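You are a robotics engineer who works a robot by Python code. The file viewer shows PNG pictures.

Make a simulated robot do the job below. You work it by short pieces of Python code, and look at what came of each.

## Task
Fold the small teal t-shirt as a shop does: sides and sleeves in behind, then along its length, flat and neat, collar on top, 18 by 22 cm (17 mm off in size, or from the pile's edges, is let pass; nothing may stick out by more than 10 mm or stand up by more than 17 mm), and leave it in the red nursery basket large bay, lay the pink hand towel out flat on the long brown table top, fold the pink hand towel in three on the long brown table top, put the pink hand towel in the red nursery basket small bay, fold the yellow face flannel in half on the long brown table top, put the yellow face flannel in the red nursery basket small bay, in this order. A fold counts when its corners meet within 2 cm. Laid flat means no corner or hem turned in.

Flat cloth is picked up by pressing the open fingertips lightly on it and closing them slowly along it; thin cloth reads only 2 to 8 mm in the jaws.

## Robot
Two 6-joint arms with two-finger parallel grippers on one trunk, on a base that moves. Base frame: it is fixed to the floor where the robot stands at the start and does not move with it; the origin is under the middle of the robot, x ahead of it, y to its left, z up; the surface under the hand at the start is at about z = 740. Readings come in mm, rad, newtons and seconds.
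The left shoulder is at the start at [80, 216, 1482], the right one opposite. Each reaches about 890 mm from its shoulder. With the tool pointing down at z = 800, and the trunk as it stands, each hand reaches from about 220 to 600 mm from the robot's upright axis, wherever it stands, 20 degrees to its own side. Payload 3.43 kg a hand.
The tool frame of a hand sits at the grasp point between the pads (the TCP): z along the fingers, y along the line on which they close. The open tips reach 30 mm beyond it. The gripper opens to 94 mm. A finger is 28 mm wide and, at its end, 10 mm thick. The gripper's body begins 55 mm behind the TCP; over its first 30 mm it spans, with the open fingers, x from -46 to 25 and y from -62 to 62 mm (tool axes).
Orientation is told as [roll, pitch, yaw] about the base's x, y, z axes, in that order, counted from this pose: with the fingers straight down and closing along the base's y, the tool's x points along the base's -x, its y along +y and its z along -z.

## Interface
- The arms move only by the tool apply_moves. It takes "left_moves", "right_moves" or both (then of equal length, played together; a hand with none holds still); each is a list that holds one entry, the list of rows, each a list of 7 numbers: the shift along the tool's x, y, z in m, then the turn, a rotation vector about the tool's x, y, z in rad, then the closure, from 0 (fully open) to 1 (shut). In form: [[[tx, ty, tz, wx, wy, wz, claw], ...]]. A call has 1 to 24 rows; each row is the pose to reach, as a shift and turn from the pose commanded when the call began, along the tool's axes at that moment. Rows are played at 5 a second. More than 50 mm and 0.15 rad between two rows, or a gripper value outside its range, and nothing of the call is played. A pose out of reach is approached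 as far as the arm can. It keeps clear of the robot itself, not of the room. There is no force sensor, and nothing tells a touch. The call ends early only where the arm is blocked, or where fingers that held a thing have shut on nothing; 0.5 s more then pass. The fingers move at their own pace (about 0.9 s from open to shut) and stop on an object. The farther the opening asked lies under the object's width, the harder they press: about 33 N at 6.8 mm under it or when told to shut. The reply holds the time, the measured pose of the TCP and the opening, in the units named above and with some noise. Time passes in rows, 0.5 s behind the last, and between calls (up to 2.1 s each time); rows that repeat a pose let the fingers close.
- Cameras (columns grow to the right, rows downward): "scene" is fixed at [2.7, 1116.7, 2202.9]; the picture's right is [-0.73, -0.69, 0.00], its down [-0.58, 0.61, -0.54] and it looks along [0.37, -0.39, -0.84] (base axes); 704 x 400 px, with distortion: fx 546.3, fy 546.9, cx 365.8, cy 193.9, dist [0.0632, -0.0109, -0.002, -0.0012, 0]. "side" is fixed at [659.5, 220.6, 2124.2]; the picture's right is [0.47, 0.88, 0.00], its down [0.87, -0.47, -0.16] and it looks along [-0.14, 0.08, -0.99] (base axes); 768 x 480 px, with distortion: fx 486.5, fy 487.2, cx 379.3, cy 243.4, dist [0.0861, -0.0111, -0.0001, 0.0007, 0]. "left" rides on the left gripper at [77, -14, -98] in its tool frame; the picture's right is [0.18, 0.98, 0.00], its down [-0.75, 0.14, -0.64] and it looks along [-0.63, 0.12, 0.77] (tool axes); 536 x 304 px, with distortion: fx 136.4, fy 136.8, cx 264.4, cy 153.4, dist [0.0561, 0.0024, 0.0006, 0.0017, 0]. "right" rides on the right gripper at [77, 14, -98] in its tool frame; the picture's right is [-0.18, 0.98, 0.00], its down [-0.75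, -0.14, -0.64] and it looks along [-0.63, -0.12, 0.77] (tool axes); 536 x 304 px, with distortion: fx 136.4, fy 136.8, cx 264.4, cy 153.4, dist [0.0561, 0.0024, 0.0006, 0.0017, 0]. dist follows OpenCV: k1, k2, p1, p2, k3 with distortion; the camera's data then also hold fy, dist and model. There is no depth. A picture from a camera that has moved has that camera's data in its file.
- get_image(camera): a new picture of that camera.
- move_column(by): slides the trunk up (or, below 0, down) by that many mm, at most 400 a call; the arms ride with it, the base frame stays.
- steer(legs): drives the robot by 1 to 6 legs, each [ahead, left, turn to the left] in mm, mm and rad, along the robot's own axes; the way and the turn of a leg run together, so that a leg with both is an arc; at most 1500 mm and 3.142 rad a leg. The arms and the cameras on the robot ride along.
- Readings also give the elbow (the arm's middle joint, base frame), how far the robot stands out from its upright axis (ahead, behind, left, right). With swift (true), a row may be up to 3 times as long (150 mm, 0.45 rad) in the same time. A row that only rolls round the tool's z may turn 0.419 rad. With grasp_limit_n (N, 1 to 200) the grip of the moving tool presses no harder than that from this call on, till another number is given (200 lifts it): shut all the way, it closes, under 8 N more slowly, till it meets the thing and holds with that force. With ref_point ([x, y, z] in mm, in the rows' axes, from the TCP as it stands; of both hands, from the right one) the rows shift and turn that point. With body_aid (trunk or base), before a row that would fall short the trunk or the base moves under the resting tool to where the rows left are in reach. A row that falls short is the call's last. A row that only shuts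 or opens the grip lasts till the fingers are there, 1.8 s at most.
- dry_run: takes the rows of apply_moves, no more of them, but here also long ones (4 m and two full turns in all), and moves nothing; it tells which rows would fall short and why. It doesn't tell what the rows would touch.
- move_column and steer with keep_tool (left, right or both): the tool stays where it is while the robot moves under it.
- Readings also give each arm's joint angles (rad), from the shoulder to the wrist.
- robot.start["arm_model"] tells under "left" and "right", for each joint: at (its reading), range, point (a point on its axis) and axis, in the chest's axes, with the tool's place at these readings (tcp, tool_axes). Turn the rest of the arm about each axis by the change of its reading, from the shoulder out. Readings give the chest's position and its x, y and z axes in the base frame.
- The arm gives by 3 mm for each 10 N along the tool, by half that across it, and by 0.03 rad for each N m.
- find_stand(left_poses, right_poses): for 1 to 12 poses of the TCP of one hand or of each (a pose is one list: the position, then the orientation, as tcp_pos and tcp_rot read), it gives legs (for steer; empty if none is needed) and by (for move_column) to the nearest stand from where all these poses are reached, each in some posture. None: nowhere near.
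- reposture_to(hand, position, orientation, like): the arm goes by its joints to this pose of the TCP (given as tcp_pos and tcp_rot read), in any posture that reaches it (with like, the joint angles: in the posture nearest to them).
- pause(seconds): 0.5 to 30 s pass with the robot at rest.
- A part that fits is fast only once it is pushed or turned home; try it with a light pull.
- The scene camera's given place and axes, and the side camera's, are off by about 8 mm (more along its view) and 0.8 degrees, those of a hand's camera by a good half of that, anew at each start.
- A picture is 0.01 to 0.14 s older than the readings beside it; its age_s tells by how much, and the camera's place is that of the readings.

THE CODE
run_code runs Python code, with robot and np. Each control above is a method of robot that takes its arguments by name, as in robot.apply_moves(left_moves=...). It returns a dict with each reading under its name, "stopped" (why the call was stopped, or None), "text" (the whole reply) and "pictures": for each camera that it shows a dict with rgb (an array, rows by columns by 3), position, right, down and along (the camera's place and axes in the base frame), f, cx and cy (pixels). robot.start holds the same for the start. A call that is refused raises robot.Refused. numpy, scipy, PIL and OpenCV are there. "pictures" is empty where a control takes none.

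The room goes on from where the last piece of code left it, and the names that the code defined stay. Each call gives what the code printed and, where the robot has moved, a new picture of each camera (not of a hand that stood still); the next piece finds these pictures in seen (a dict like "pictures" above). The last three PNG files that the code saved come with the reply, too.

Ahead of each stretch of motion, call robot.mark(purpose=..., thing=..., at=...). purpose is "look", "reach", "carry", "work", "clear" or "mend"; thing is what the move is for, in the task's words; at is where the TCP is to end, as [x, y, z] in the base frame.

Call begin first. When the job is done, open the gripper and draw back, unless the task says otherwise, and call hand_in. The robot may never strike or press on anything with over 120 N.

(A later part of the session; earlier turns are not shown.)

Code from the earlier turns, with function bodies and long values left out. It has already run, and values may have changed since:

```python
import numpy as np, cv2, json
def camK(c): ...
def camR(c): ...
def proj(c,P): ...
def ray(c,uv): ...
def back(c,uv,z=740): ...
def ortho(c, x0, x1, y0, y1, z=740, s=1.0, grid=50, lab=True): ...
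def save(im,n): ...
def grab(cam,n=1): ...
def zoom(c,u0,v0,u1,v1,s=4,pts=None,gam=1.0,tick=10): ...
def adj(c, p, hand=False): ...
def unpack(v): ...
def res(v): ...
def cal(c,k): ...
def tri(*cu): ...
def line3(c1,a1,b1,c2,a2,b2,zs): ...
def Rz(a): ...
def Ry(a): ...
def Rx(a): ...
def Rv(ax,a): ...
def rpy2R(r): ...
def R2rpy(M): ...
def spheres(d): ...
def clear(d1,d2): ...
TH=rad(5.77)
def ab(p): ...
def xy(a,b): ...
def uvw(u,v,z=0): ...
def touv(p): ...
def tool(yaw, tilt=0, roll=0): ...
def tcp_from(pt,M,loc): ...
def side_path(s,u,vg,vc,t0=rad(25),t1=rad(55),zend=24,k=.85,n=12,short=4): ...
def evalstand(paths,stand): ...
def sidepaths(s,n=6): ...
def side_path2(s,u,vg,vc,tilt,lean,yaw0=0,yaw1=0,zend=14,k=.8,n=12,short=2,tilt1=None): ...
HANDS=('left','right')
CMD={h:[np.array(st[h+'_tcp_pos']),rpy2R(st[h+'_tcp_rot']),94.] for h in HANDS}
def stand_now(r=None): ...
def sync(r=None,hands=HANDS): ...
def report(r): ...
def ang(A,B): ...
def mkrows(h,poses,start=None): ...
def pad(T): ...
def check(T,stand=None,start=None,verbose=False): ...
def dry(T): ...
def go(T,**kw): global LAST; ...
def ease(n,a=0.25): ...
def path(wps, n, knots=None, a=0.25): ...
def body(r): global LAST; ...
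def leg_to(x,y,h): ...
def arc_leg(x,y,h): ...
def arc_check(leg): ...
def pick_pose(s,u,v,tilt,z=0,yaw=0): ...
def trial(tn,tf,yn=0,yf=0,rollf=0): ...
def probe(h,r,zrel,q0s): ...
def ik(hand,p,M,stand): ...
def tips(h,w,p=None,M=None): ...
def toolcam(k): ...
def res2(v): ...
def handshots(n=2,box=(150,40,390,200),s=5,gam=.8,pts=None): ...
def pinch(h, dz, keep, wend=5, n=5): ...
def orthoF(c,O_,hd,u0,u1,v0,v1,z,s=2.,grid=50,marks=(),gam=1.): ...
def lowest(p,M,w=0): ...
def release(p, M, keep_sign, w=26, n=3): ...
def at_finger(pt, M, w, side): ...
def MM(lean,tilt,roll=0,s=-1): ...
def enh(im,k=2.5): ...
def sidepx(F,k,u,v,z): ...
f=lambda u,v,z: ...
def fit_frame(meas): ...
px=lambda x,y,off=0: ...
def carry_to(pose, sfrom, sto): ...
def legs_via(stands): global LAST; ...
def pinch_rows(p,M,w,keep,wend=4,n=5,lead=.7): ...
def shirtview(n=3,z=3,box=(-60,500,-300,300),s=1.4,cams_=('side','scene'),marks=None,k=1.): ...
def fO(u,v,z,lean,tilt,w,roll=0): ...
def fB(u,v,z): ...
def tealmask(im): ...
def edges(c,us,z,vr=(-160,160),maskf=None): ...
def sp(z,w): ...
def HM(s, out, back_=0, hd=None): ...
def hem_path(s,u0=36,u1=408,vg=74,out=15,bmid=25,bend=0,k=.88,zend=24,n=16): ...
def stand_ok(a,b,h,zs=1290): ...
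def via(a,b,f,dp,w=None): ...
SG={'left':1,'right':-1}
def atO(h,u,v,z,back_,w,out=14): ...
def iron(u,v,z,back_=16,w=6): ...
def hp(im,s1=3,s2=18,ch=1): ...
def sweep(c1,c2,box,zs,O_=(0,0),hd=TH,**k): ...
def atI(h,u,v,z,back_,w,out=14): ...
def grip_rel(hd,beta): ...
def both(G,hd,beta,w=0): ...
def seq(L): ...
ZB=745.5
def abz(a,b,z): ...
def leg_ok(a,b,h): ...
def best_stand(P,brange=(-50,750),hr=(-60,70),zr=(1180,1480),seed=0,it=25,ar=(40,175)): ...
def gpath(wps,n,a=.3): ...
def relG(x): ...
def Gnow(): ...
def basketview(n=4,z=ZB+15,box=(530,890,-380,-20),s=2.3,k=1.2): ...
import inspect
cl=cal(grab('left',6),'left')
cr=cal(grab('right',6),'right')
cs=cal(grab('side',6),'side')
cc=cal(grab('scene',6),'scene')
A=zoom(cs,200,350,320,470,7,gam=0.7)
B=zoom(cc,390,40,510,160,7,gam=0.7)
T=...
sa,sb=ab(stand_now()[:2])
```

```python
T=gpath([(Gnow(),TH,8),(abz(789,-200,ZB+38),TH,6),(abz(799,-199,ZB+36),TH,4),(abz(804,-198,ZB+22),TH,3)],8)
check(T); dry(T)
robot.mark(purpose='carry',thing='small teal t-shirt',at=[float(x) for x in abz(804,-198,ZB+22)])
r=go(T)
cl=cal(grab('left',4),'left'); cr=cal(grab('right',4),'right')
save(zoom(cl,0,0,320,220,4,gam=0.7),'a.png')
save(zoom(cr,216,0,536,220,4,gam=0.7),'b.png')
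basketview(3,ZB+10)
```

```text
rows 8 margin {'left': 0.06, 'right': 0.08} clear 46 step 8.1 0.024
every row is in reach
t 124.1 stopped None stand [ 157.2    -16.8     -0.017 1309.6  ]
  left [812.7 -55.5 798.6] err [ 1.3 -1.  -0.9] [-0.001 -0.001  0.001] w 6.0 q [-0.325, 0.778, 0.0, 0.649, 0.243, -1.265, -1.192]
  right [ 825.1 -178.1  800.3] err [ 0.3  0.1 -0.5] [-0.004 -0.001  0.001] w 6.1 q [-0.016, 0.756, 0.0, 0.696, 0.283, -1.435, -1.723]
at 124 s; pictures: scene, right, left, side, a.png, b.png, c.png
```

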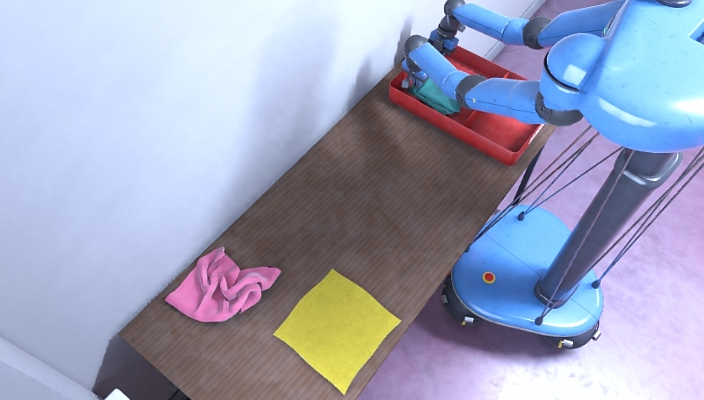

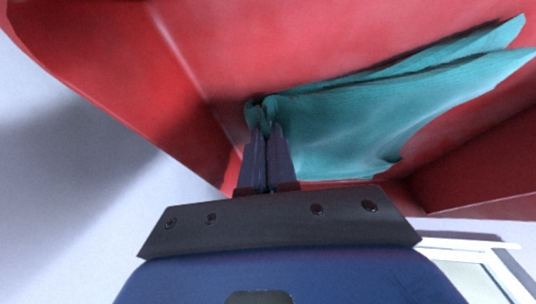

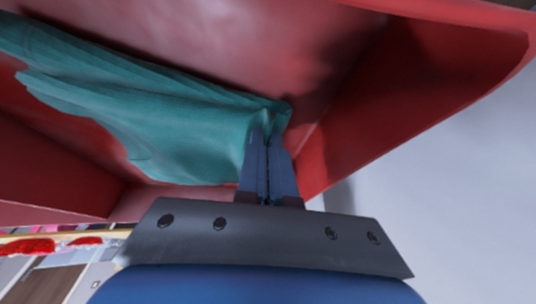

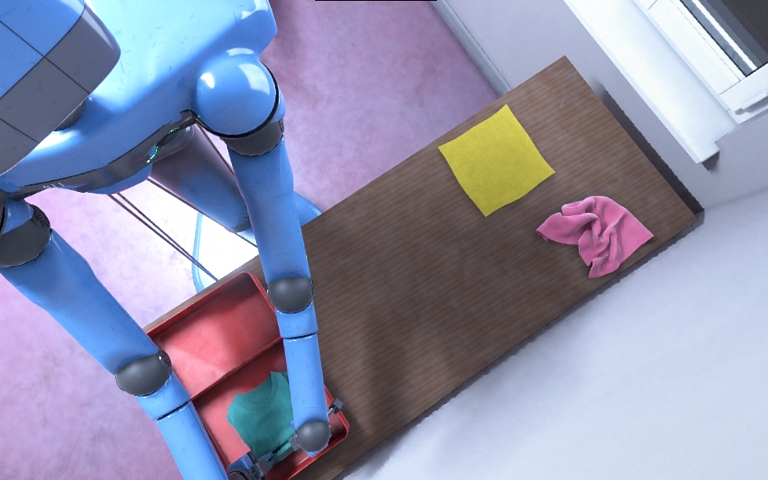

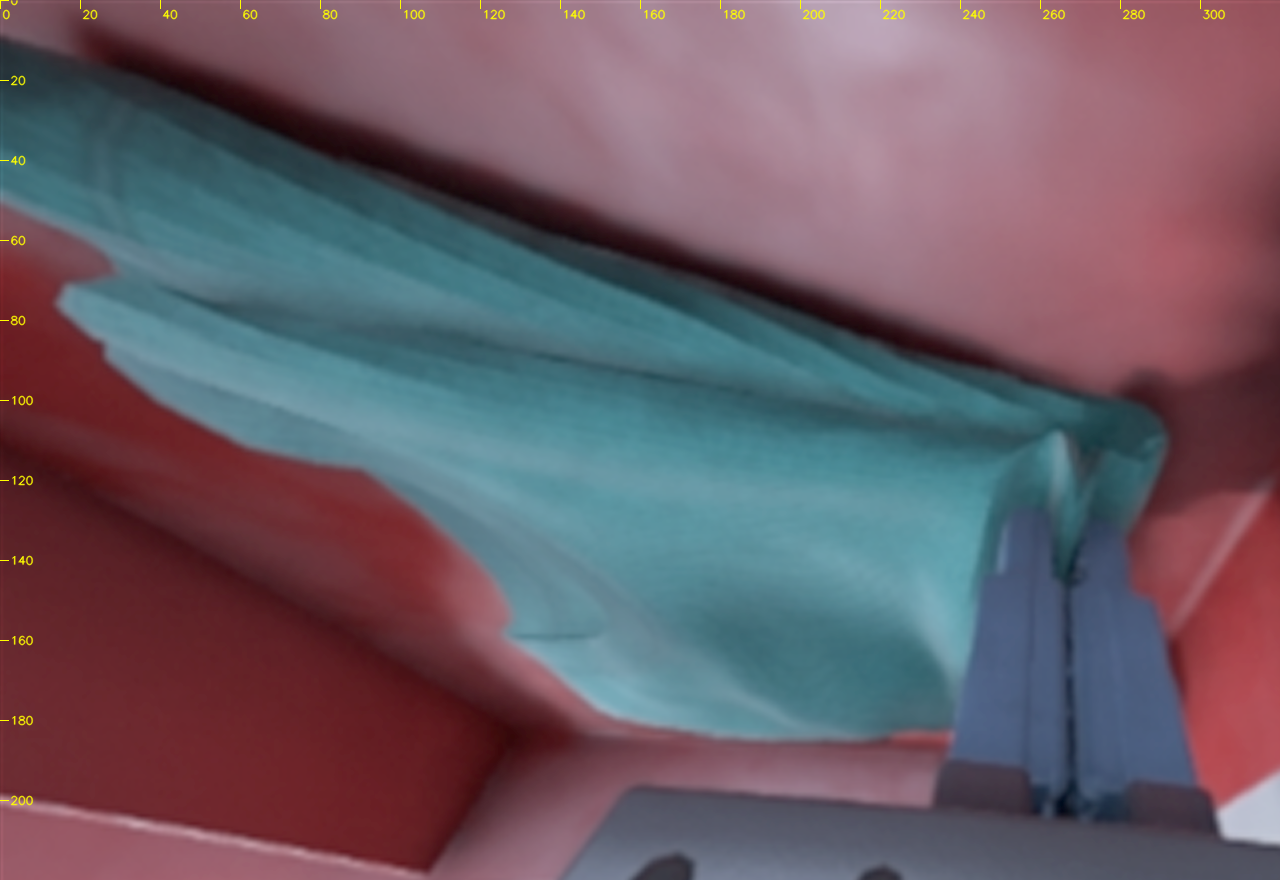

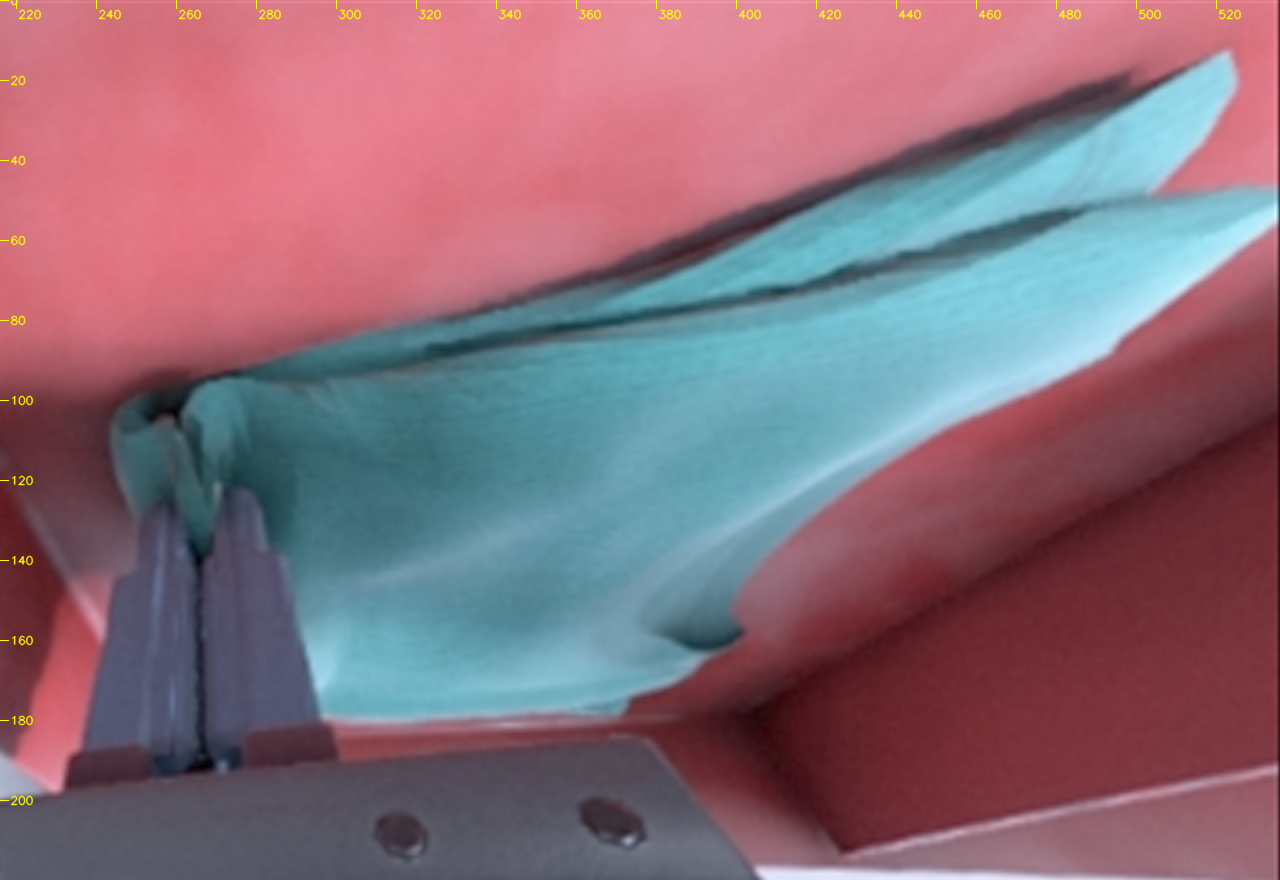

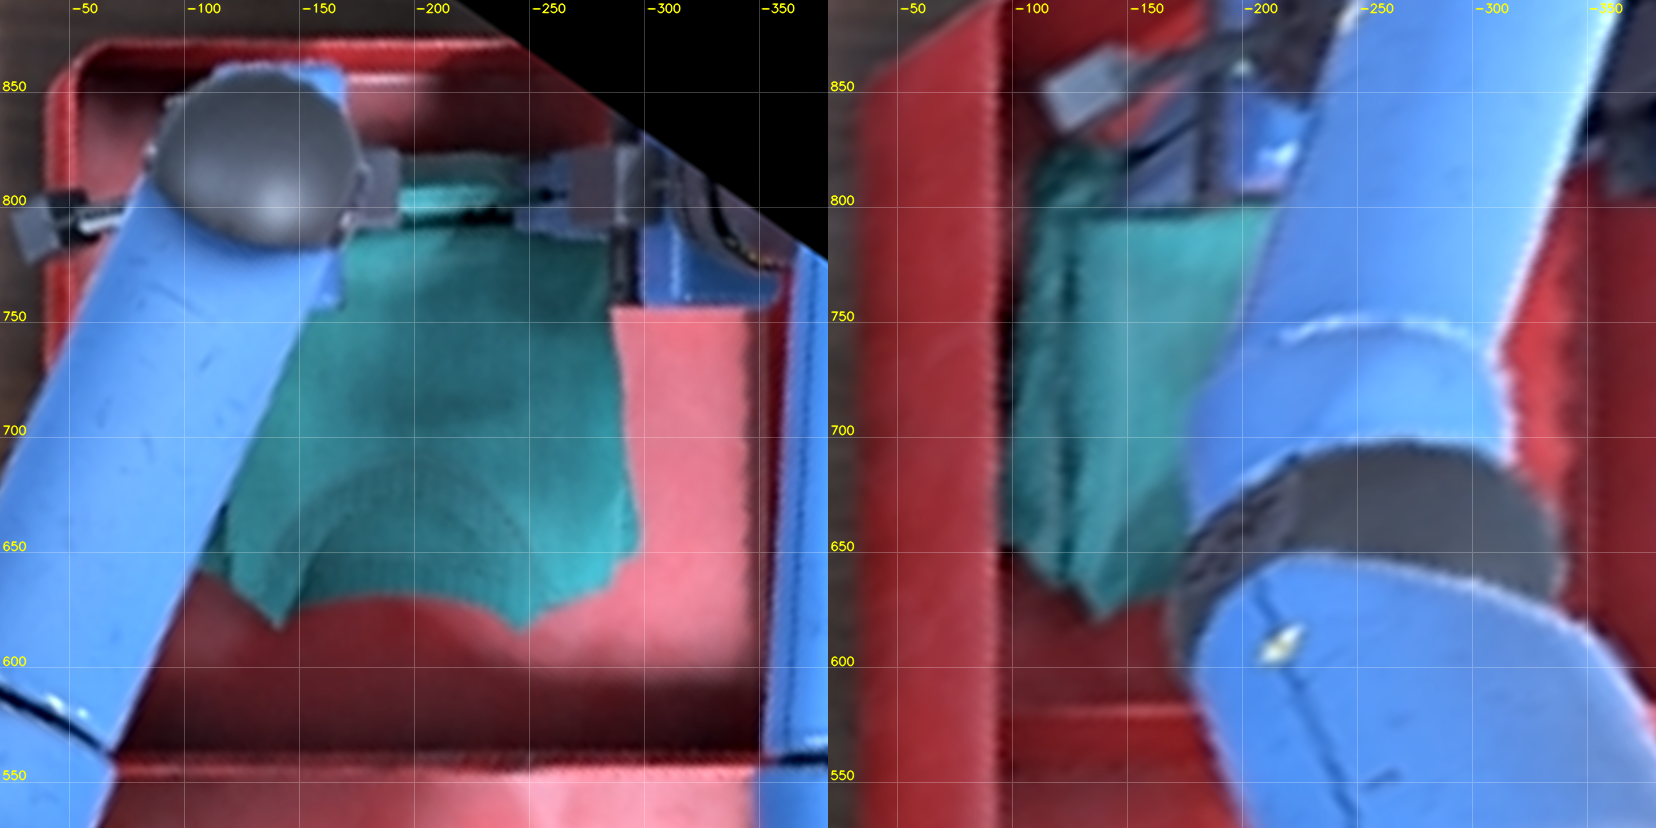

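```python
G0=Gnow()
def bothw(a,b,z,be,w):
    # near finger's inner face stays where the closed clamp's was
    sh=(w-6)/2 if w>6 else 0
    return both(abz(a+sh*np.cos(np.radians(be)),b,z+sh*np.sin(np.radians(be))),TH,be,w)
print(type(both(G0,TH,3,0)))
rows=[bothw(804,-198,ZB+23,4,12),bothw(804,-198,ZB+25,6,19),bothw(804,-198,ZB+27,8,26),bothw(806,-198,ZB+31,10,28),bothw(810,-198,ZB+40,12,28),bothw(813,-198,ZB+52,14,28),bothw(810,-198,ZB+68,15,28),bothw(800,-198,ZB+85,16,28),bothw(793,-198,ZB+92,16,28)]
T={h:[r_[h] for r_ in rows] for h in HANDS}
check(T); dry(T)
for h in HANDS: print([ (np.round(ab(x[0])),round(x[0][2]),x[2]) for x in T[h]])
```

```text
<class 'dict'>
rows 9 margin {'left': 0.07, 'right': 0.09} clear 46 step 20.1 0.035
every row is in reach
[(array([ 804., -136.]), 801, 12), (array([ 807., -136.]), 803, 19), (array([ 809., -136.]), 806, 26), (array([ 811., -136.]), 810, 28), (array([ 814., -136.]), 819, 28), (array([ 815., -136.]), 831, 28), (array([ 812., -136.]), 847, 28), (array([ 801., -136.]), 864, 28), (array([ 794., -136.]), 871, 28)]
[(array([ 805., -260.]), 802, 12), (array([ 807., -260.]), 804, 19), (array([ 810., -260.]), 807, 26), (array([ 811., -260.]), 811, 28), (array([ 814., -260.]), 820, 28), (array([ 816., -260.]), 833, 28), (array([ 812., -260.]), 849, 28), (array([ 802., -260.]), 866, 28), (array([ 795., -260.]), 873, 28)]
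at 124 s; pictures: scene, side
```

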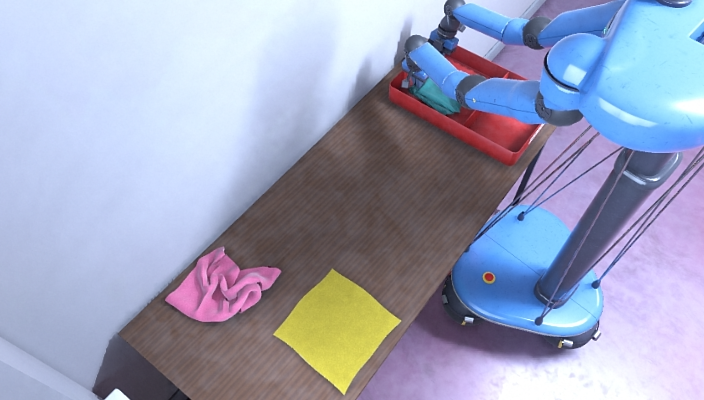

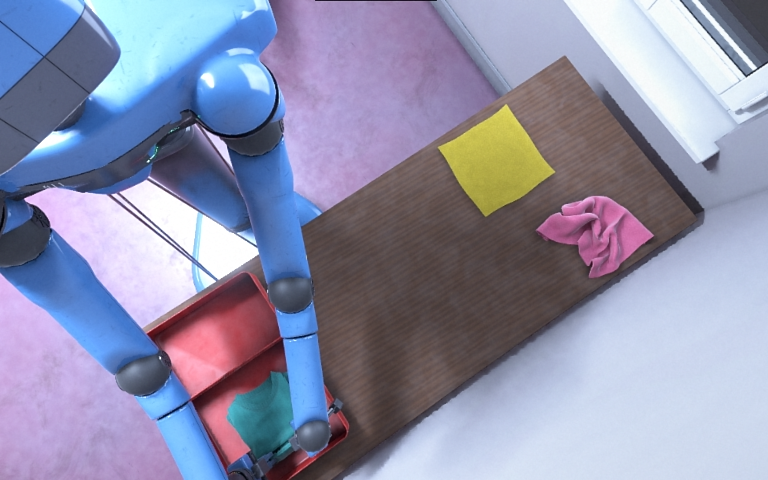

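```python
rows=[bothw(804,-198,ZB+23,4,13),bothw(804,-198,ZB+25,6,21),bothw(804,-198,ZB+27,8,28),bothw(804,-198,ZB+29,10,32)]
T={h:[r_[h] for r_ in rows] for h in HANDS}
robot.mark(purpose='clear',thing='small teal t-shirt',at=[float(x) for x in T['left'][-1][0]])
r=go(T)
cl=cal(grab('left',4),'left'); cr=cal(grab('right',4),'right')
save(zoom(cl,150,40,390,200,5,gam=0.7),'a.png')
save(zoom(cr,150,40,390,200,5,gam=0.7),'b.png')
basketview(3,ZB+10)
```

```text
t 125.4 stopped None stand [ 157.6    -16.8     -0.017 1309.6  ]
  left [821.5 -54.9 807.5] err [ 1.3 -1.3 -0.8] [0.003 0.002 0.002] w 32.0 q [-0.337, 0.7, 0.0, 0.817, 0.183, -1.246, -1.176]
  right [ 834.  -177.5  808.8] err [ 0.5 -0.2 -0.8] [0.003 0.005 0.002] w 32.1 q [-0.009, 0.679, 0.0, 0.857, 0.305, -1.405, -1.74]
at 125 s; pictures: scene, right, left, side, a.png, b.png, c.png
```

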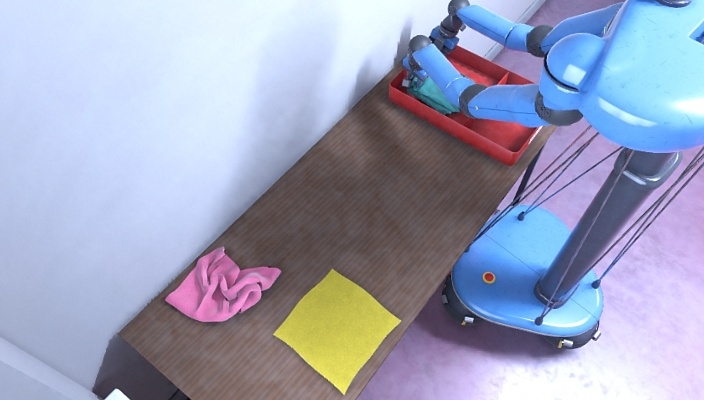

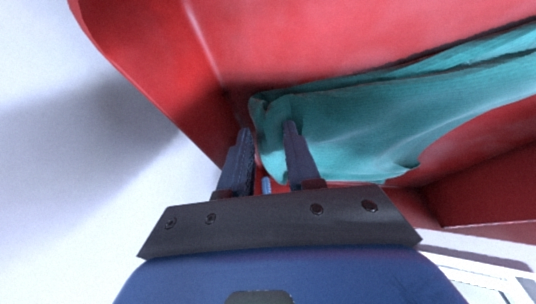

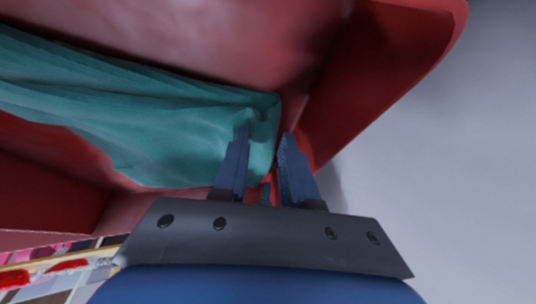

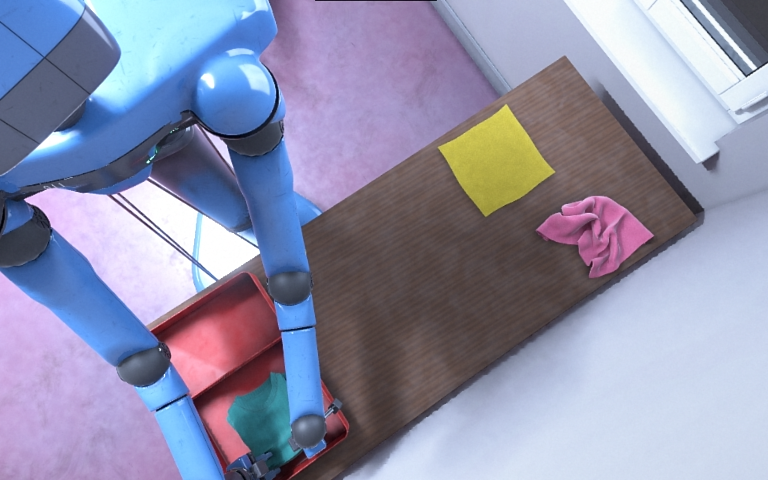

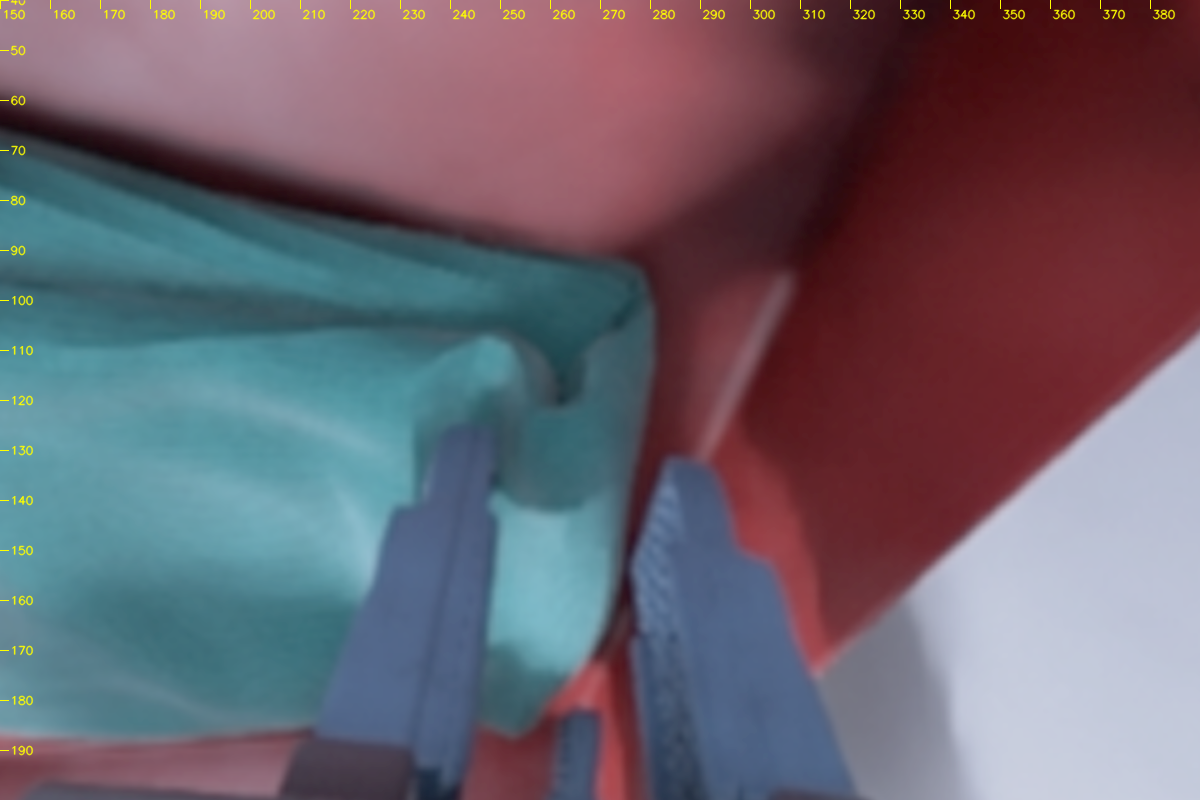

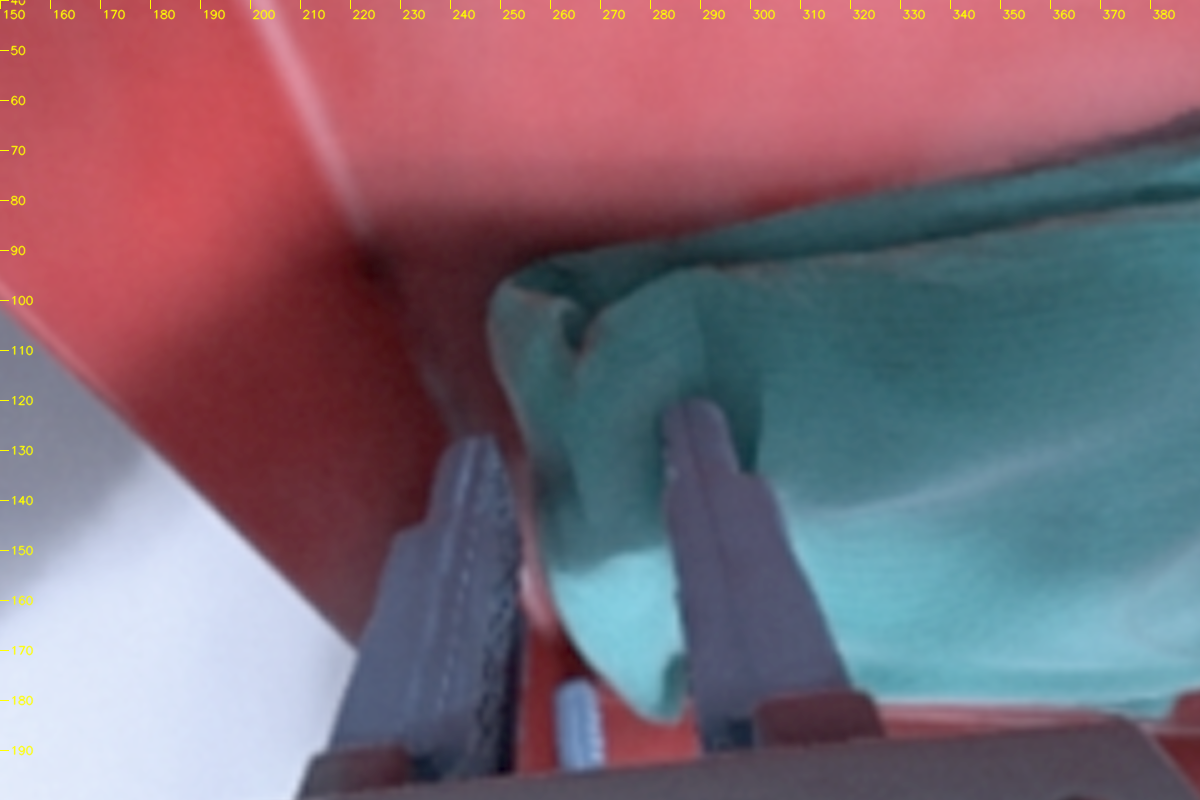

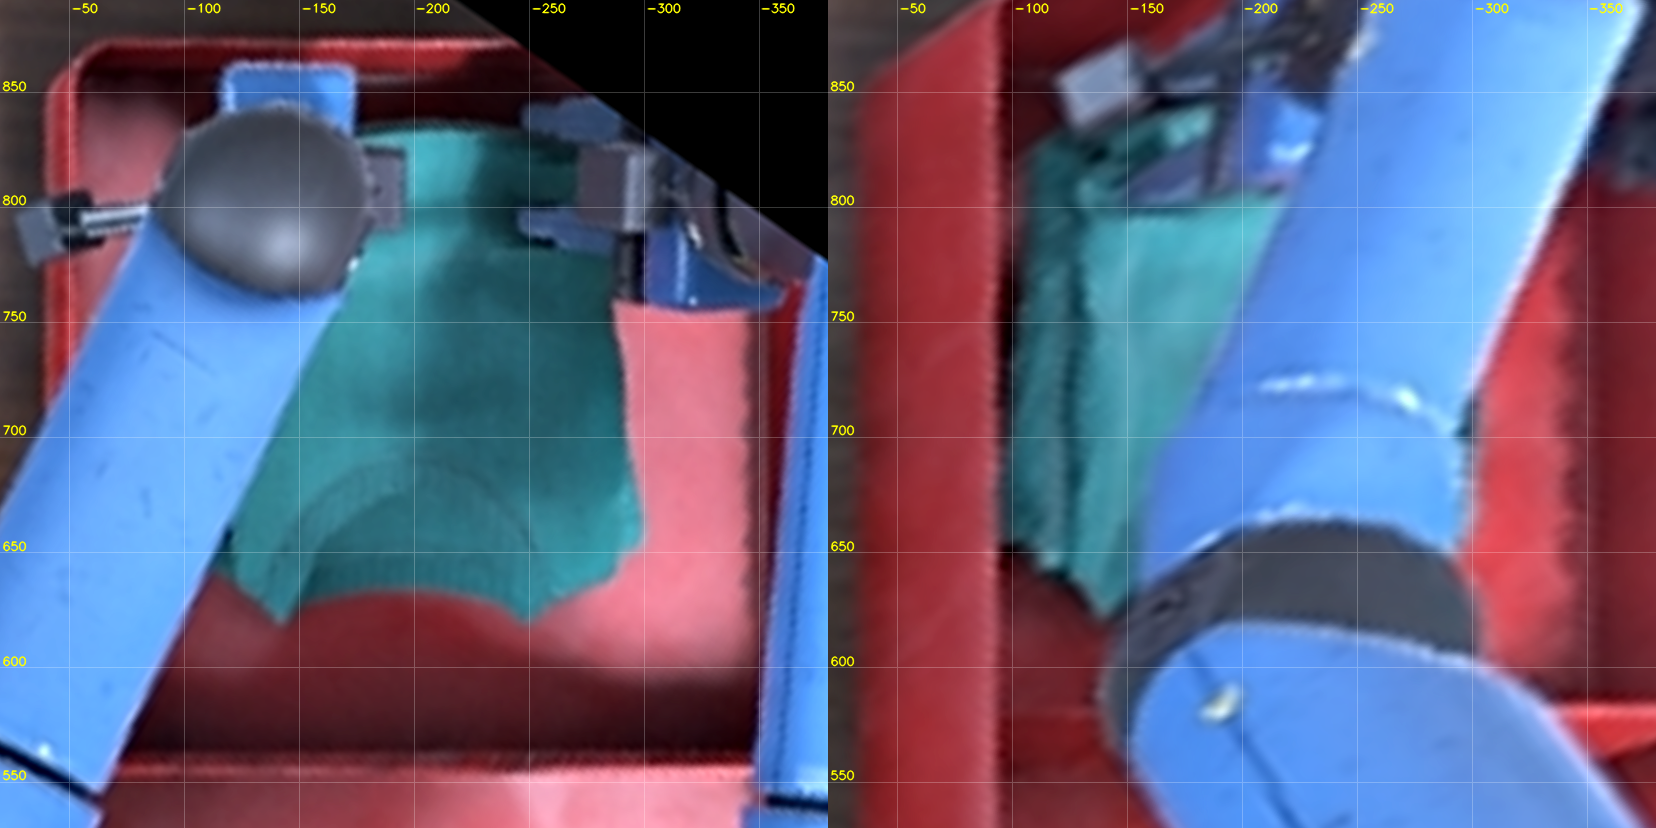

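```python
T={}
for h in HANDS:
    p0,M0,w0=CMD[h]
    s=SG[h]
    e={'left':abz(790,-75,ZB+135),'right':abz(795,-290,ZB+125)}[h]
    M1=M0
    T[h]=path([(p0,M0,32),(p0+np.array([2,0,28]),M0,32),(e,M1,12)],6)
check(T); dry(T)
robot.mark(purpose='clear',thing='small teal t-shirt',at=[float(x) for x in T['left'][-1][0]])
r=go(T)
cl=cal(grab('left',4),'left'); cr=cal(grab('right',4),'right')
save(zoom(cl,60,40,340,220,5,gam=0.7),'a.png')
save(zoom(cr,200,20,480,200,5,gam=0.7),'b.png')
basketview(3,ZB+10)
```

```text
rows 6 margin {'left': 0.19, 'right': 0.21} clear 46 step 25.8 0.0
every row is in reach
t 127.1 stopped None stand [ 157.5    -16.7     -0.017 1309.6  ]
  left [794.9   4.2 879.3] err [ 1.4 -0.6 -1.2] [-0.004  0.005  0.001] w 12.1 q [-0.248, 0.543, 0.0, 1.318, 0.204, -1.6, -1.197]
  right [ 820.9 -208.9  869.4] err [ 0.8 -0.3 -1.1] [ 0.003  0.002 -0.001] w 12.1 q [0.047, 0.623, 0.0, 1.148, 0.309, -1.641, -1.721]
at 127 s; pictures: scene, right, left, side, a.png, b.png, c.png
```

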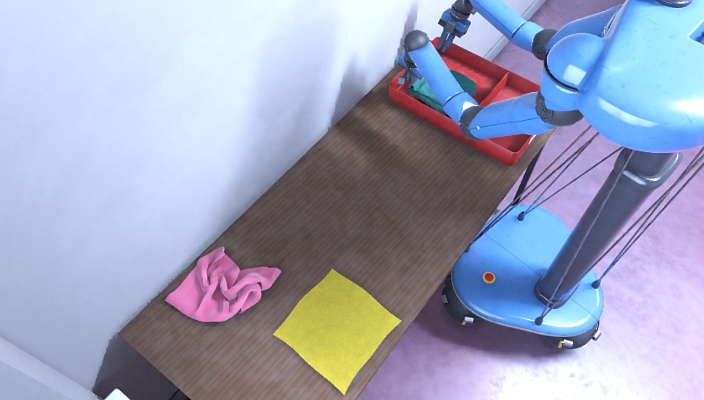

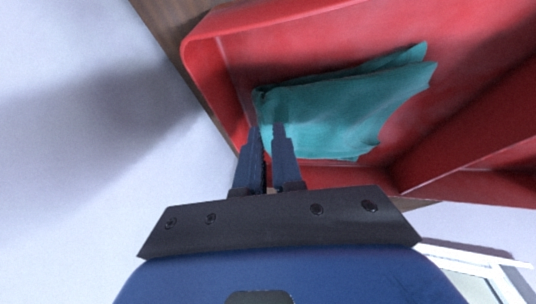

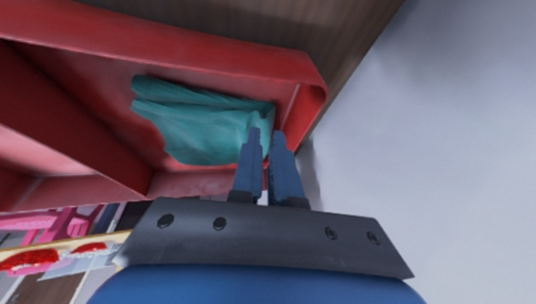

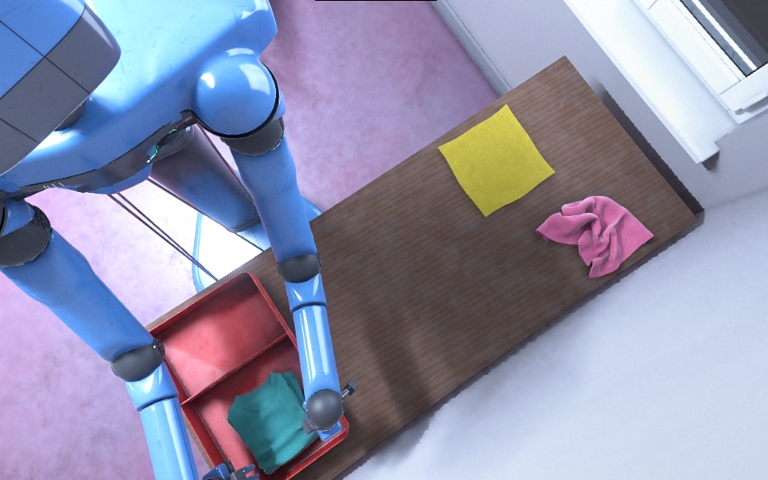

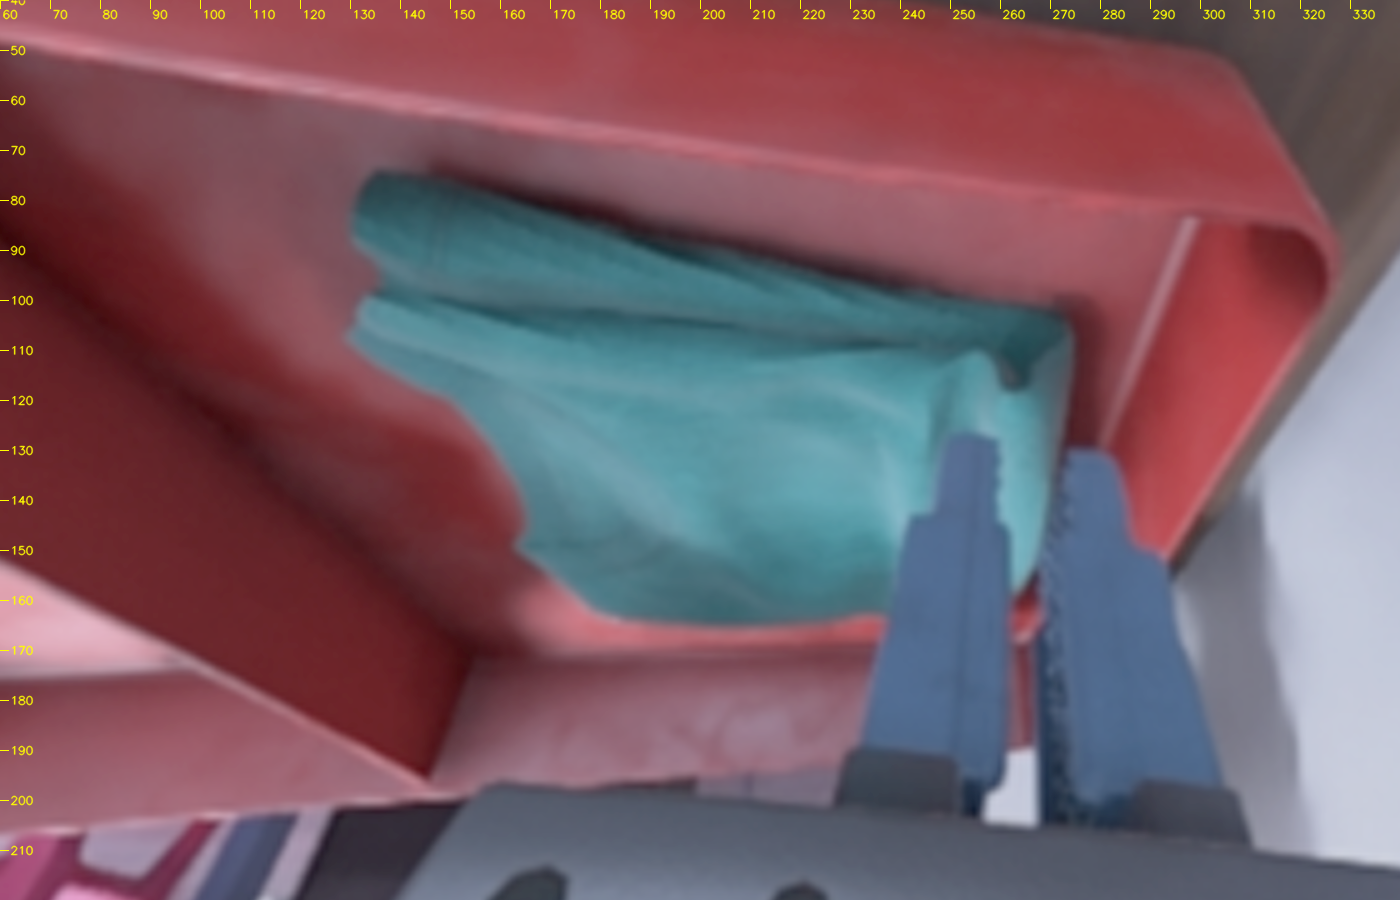

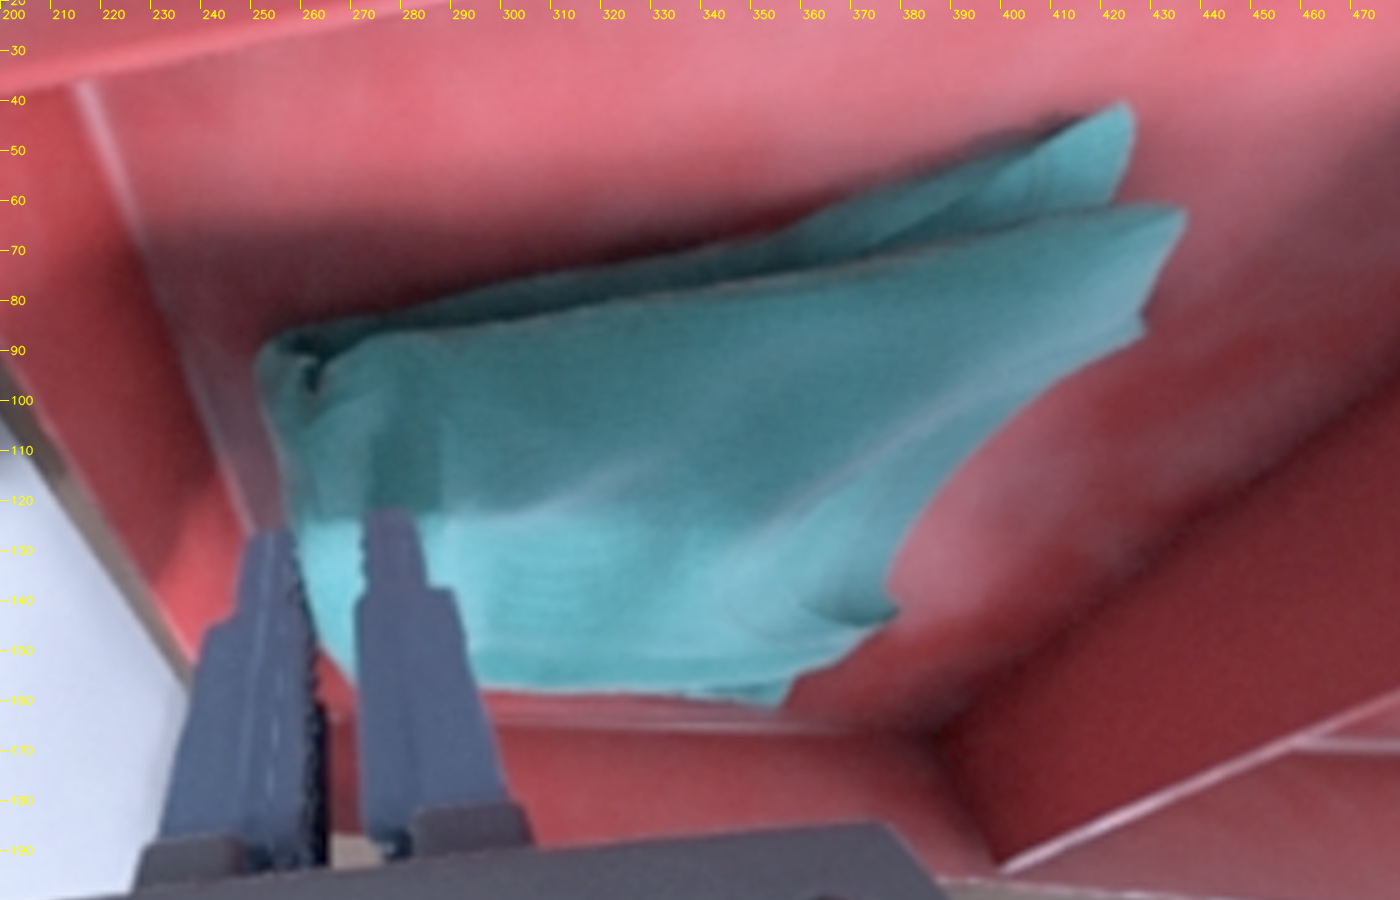

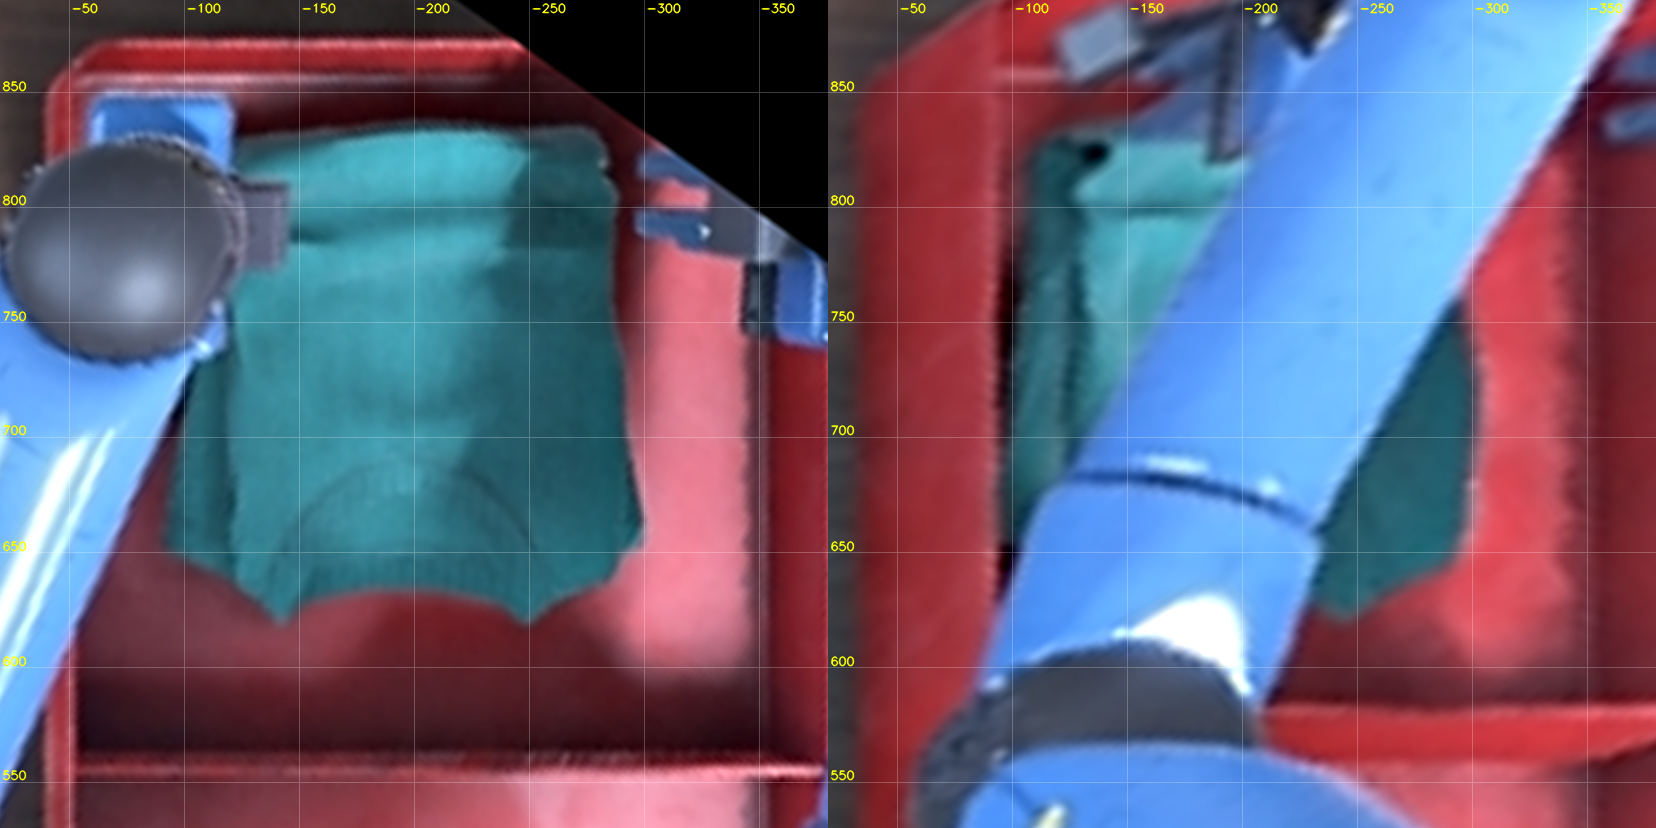

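```python
cl=cal(grab('left',8),'left'); cr=cal(grab('right',8),'right'); cs=cal(grab('side',8),'side'); cc=cal(grab('scene',8),'scene')
for n_,c in (('l',cl),('r',cr),('s',cs),('c',cc)): print(n_,np.round(ab(c['position'])),round(c['position'][2]-ZB))
save(zoom(cs,220,360,320,480,11,gam=0.8),'c.png')
save(zoom(cl,115,60,285,175,9,gam=0.8),'a.png')
save(zoom(cr,240,30,450,175,7,gam=0.8),'b.png')
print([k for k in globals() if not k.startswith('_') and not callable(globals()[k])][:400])
import os; print(os.getcwd(), os.listdir('.'))
```

```text
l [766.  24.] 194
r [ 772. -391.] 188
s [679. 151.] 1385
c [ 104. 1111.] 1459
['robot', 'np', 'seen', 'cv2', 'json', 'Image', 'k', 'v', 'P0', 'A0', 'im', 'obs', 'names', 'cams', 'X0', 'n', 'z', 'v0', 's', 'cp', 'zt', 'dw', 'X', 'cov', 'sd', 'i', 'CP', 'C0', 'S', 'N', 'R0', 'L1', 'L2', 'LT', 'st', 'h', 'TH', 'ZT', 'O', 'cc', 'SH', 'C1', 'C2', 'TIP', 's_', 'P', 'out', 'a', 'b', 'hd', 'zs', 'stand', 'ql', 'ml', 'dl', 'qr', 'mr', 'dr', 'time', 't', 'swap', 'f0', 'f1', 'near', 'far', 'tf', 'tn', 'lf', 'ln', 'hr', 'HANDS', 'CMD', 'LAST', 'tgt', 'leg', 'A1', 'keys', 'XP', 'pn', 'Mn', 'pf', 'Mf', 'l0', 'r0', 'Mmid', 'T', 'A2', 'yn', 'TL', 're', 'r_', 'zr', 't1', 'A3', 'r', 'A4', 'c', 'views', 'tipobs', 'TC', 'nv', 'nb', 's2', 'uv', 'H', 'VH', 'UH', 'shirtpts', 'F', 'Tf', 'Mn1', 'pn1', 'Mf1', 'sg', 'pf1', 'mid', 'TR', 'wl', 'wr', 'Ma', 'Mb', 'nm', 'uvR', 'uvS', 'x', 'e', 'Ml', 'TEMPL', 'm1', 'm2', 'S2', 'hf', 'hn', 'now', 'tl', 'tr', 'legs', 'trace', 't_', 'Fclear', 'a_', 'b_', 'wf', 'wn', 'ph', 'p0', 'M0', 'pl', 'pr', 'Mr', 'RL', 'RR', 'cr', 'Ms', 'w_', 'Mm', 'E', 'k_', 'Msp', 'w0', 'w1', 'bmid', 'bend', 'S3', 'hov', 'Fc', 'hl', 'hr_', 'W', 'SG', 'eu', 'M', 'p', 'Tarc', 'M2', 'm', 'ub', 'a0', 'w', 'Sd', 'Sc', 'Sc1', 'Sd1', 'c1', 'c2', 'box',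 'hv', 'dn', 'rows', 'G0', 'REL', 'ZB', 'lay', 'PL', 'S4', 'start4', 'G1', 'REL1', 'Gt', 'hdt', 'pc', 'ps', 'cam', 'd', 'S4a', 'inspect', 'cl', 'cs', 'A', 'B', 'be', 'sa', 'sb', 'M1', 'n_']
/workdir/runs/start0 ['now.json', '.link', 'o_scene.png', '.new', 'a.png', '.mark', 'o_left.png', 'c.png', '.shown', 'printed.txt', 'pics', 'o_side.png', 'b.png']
at 127 s; pictures: c.png, a.png, b.png
```

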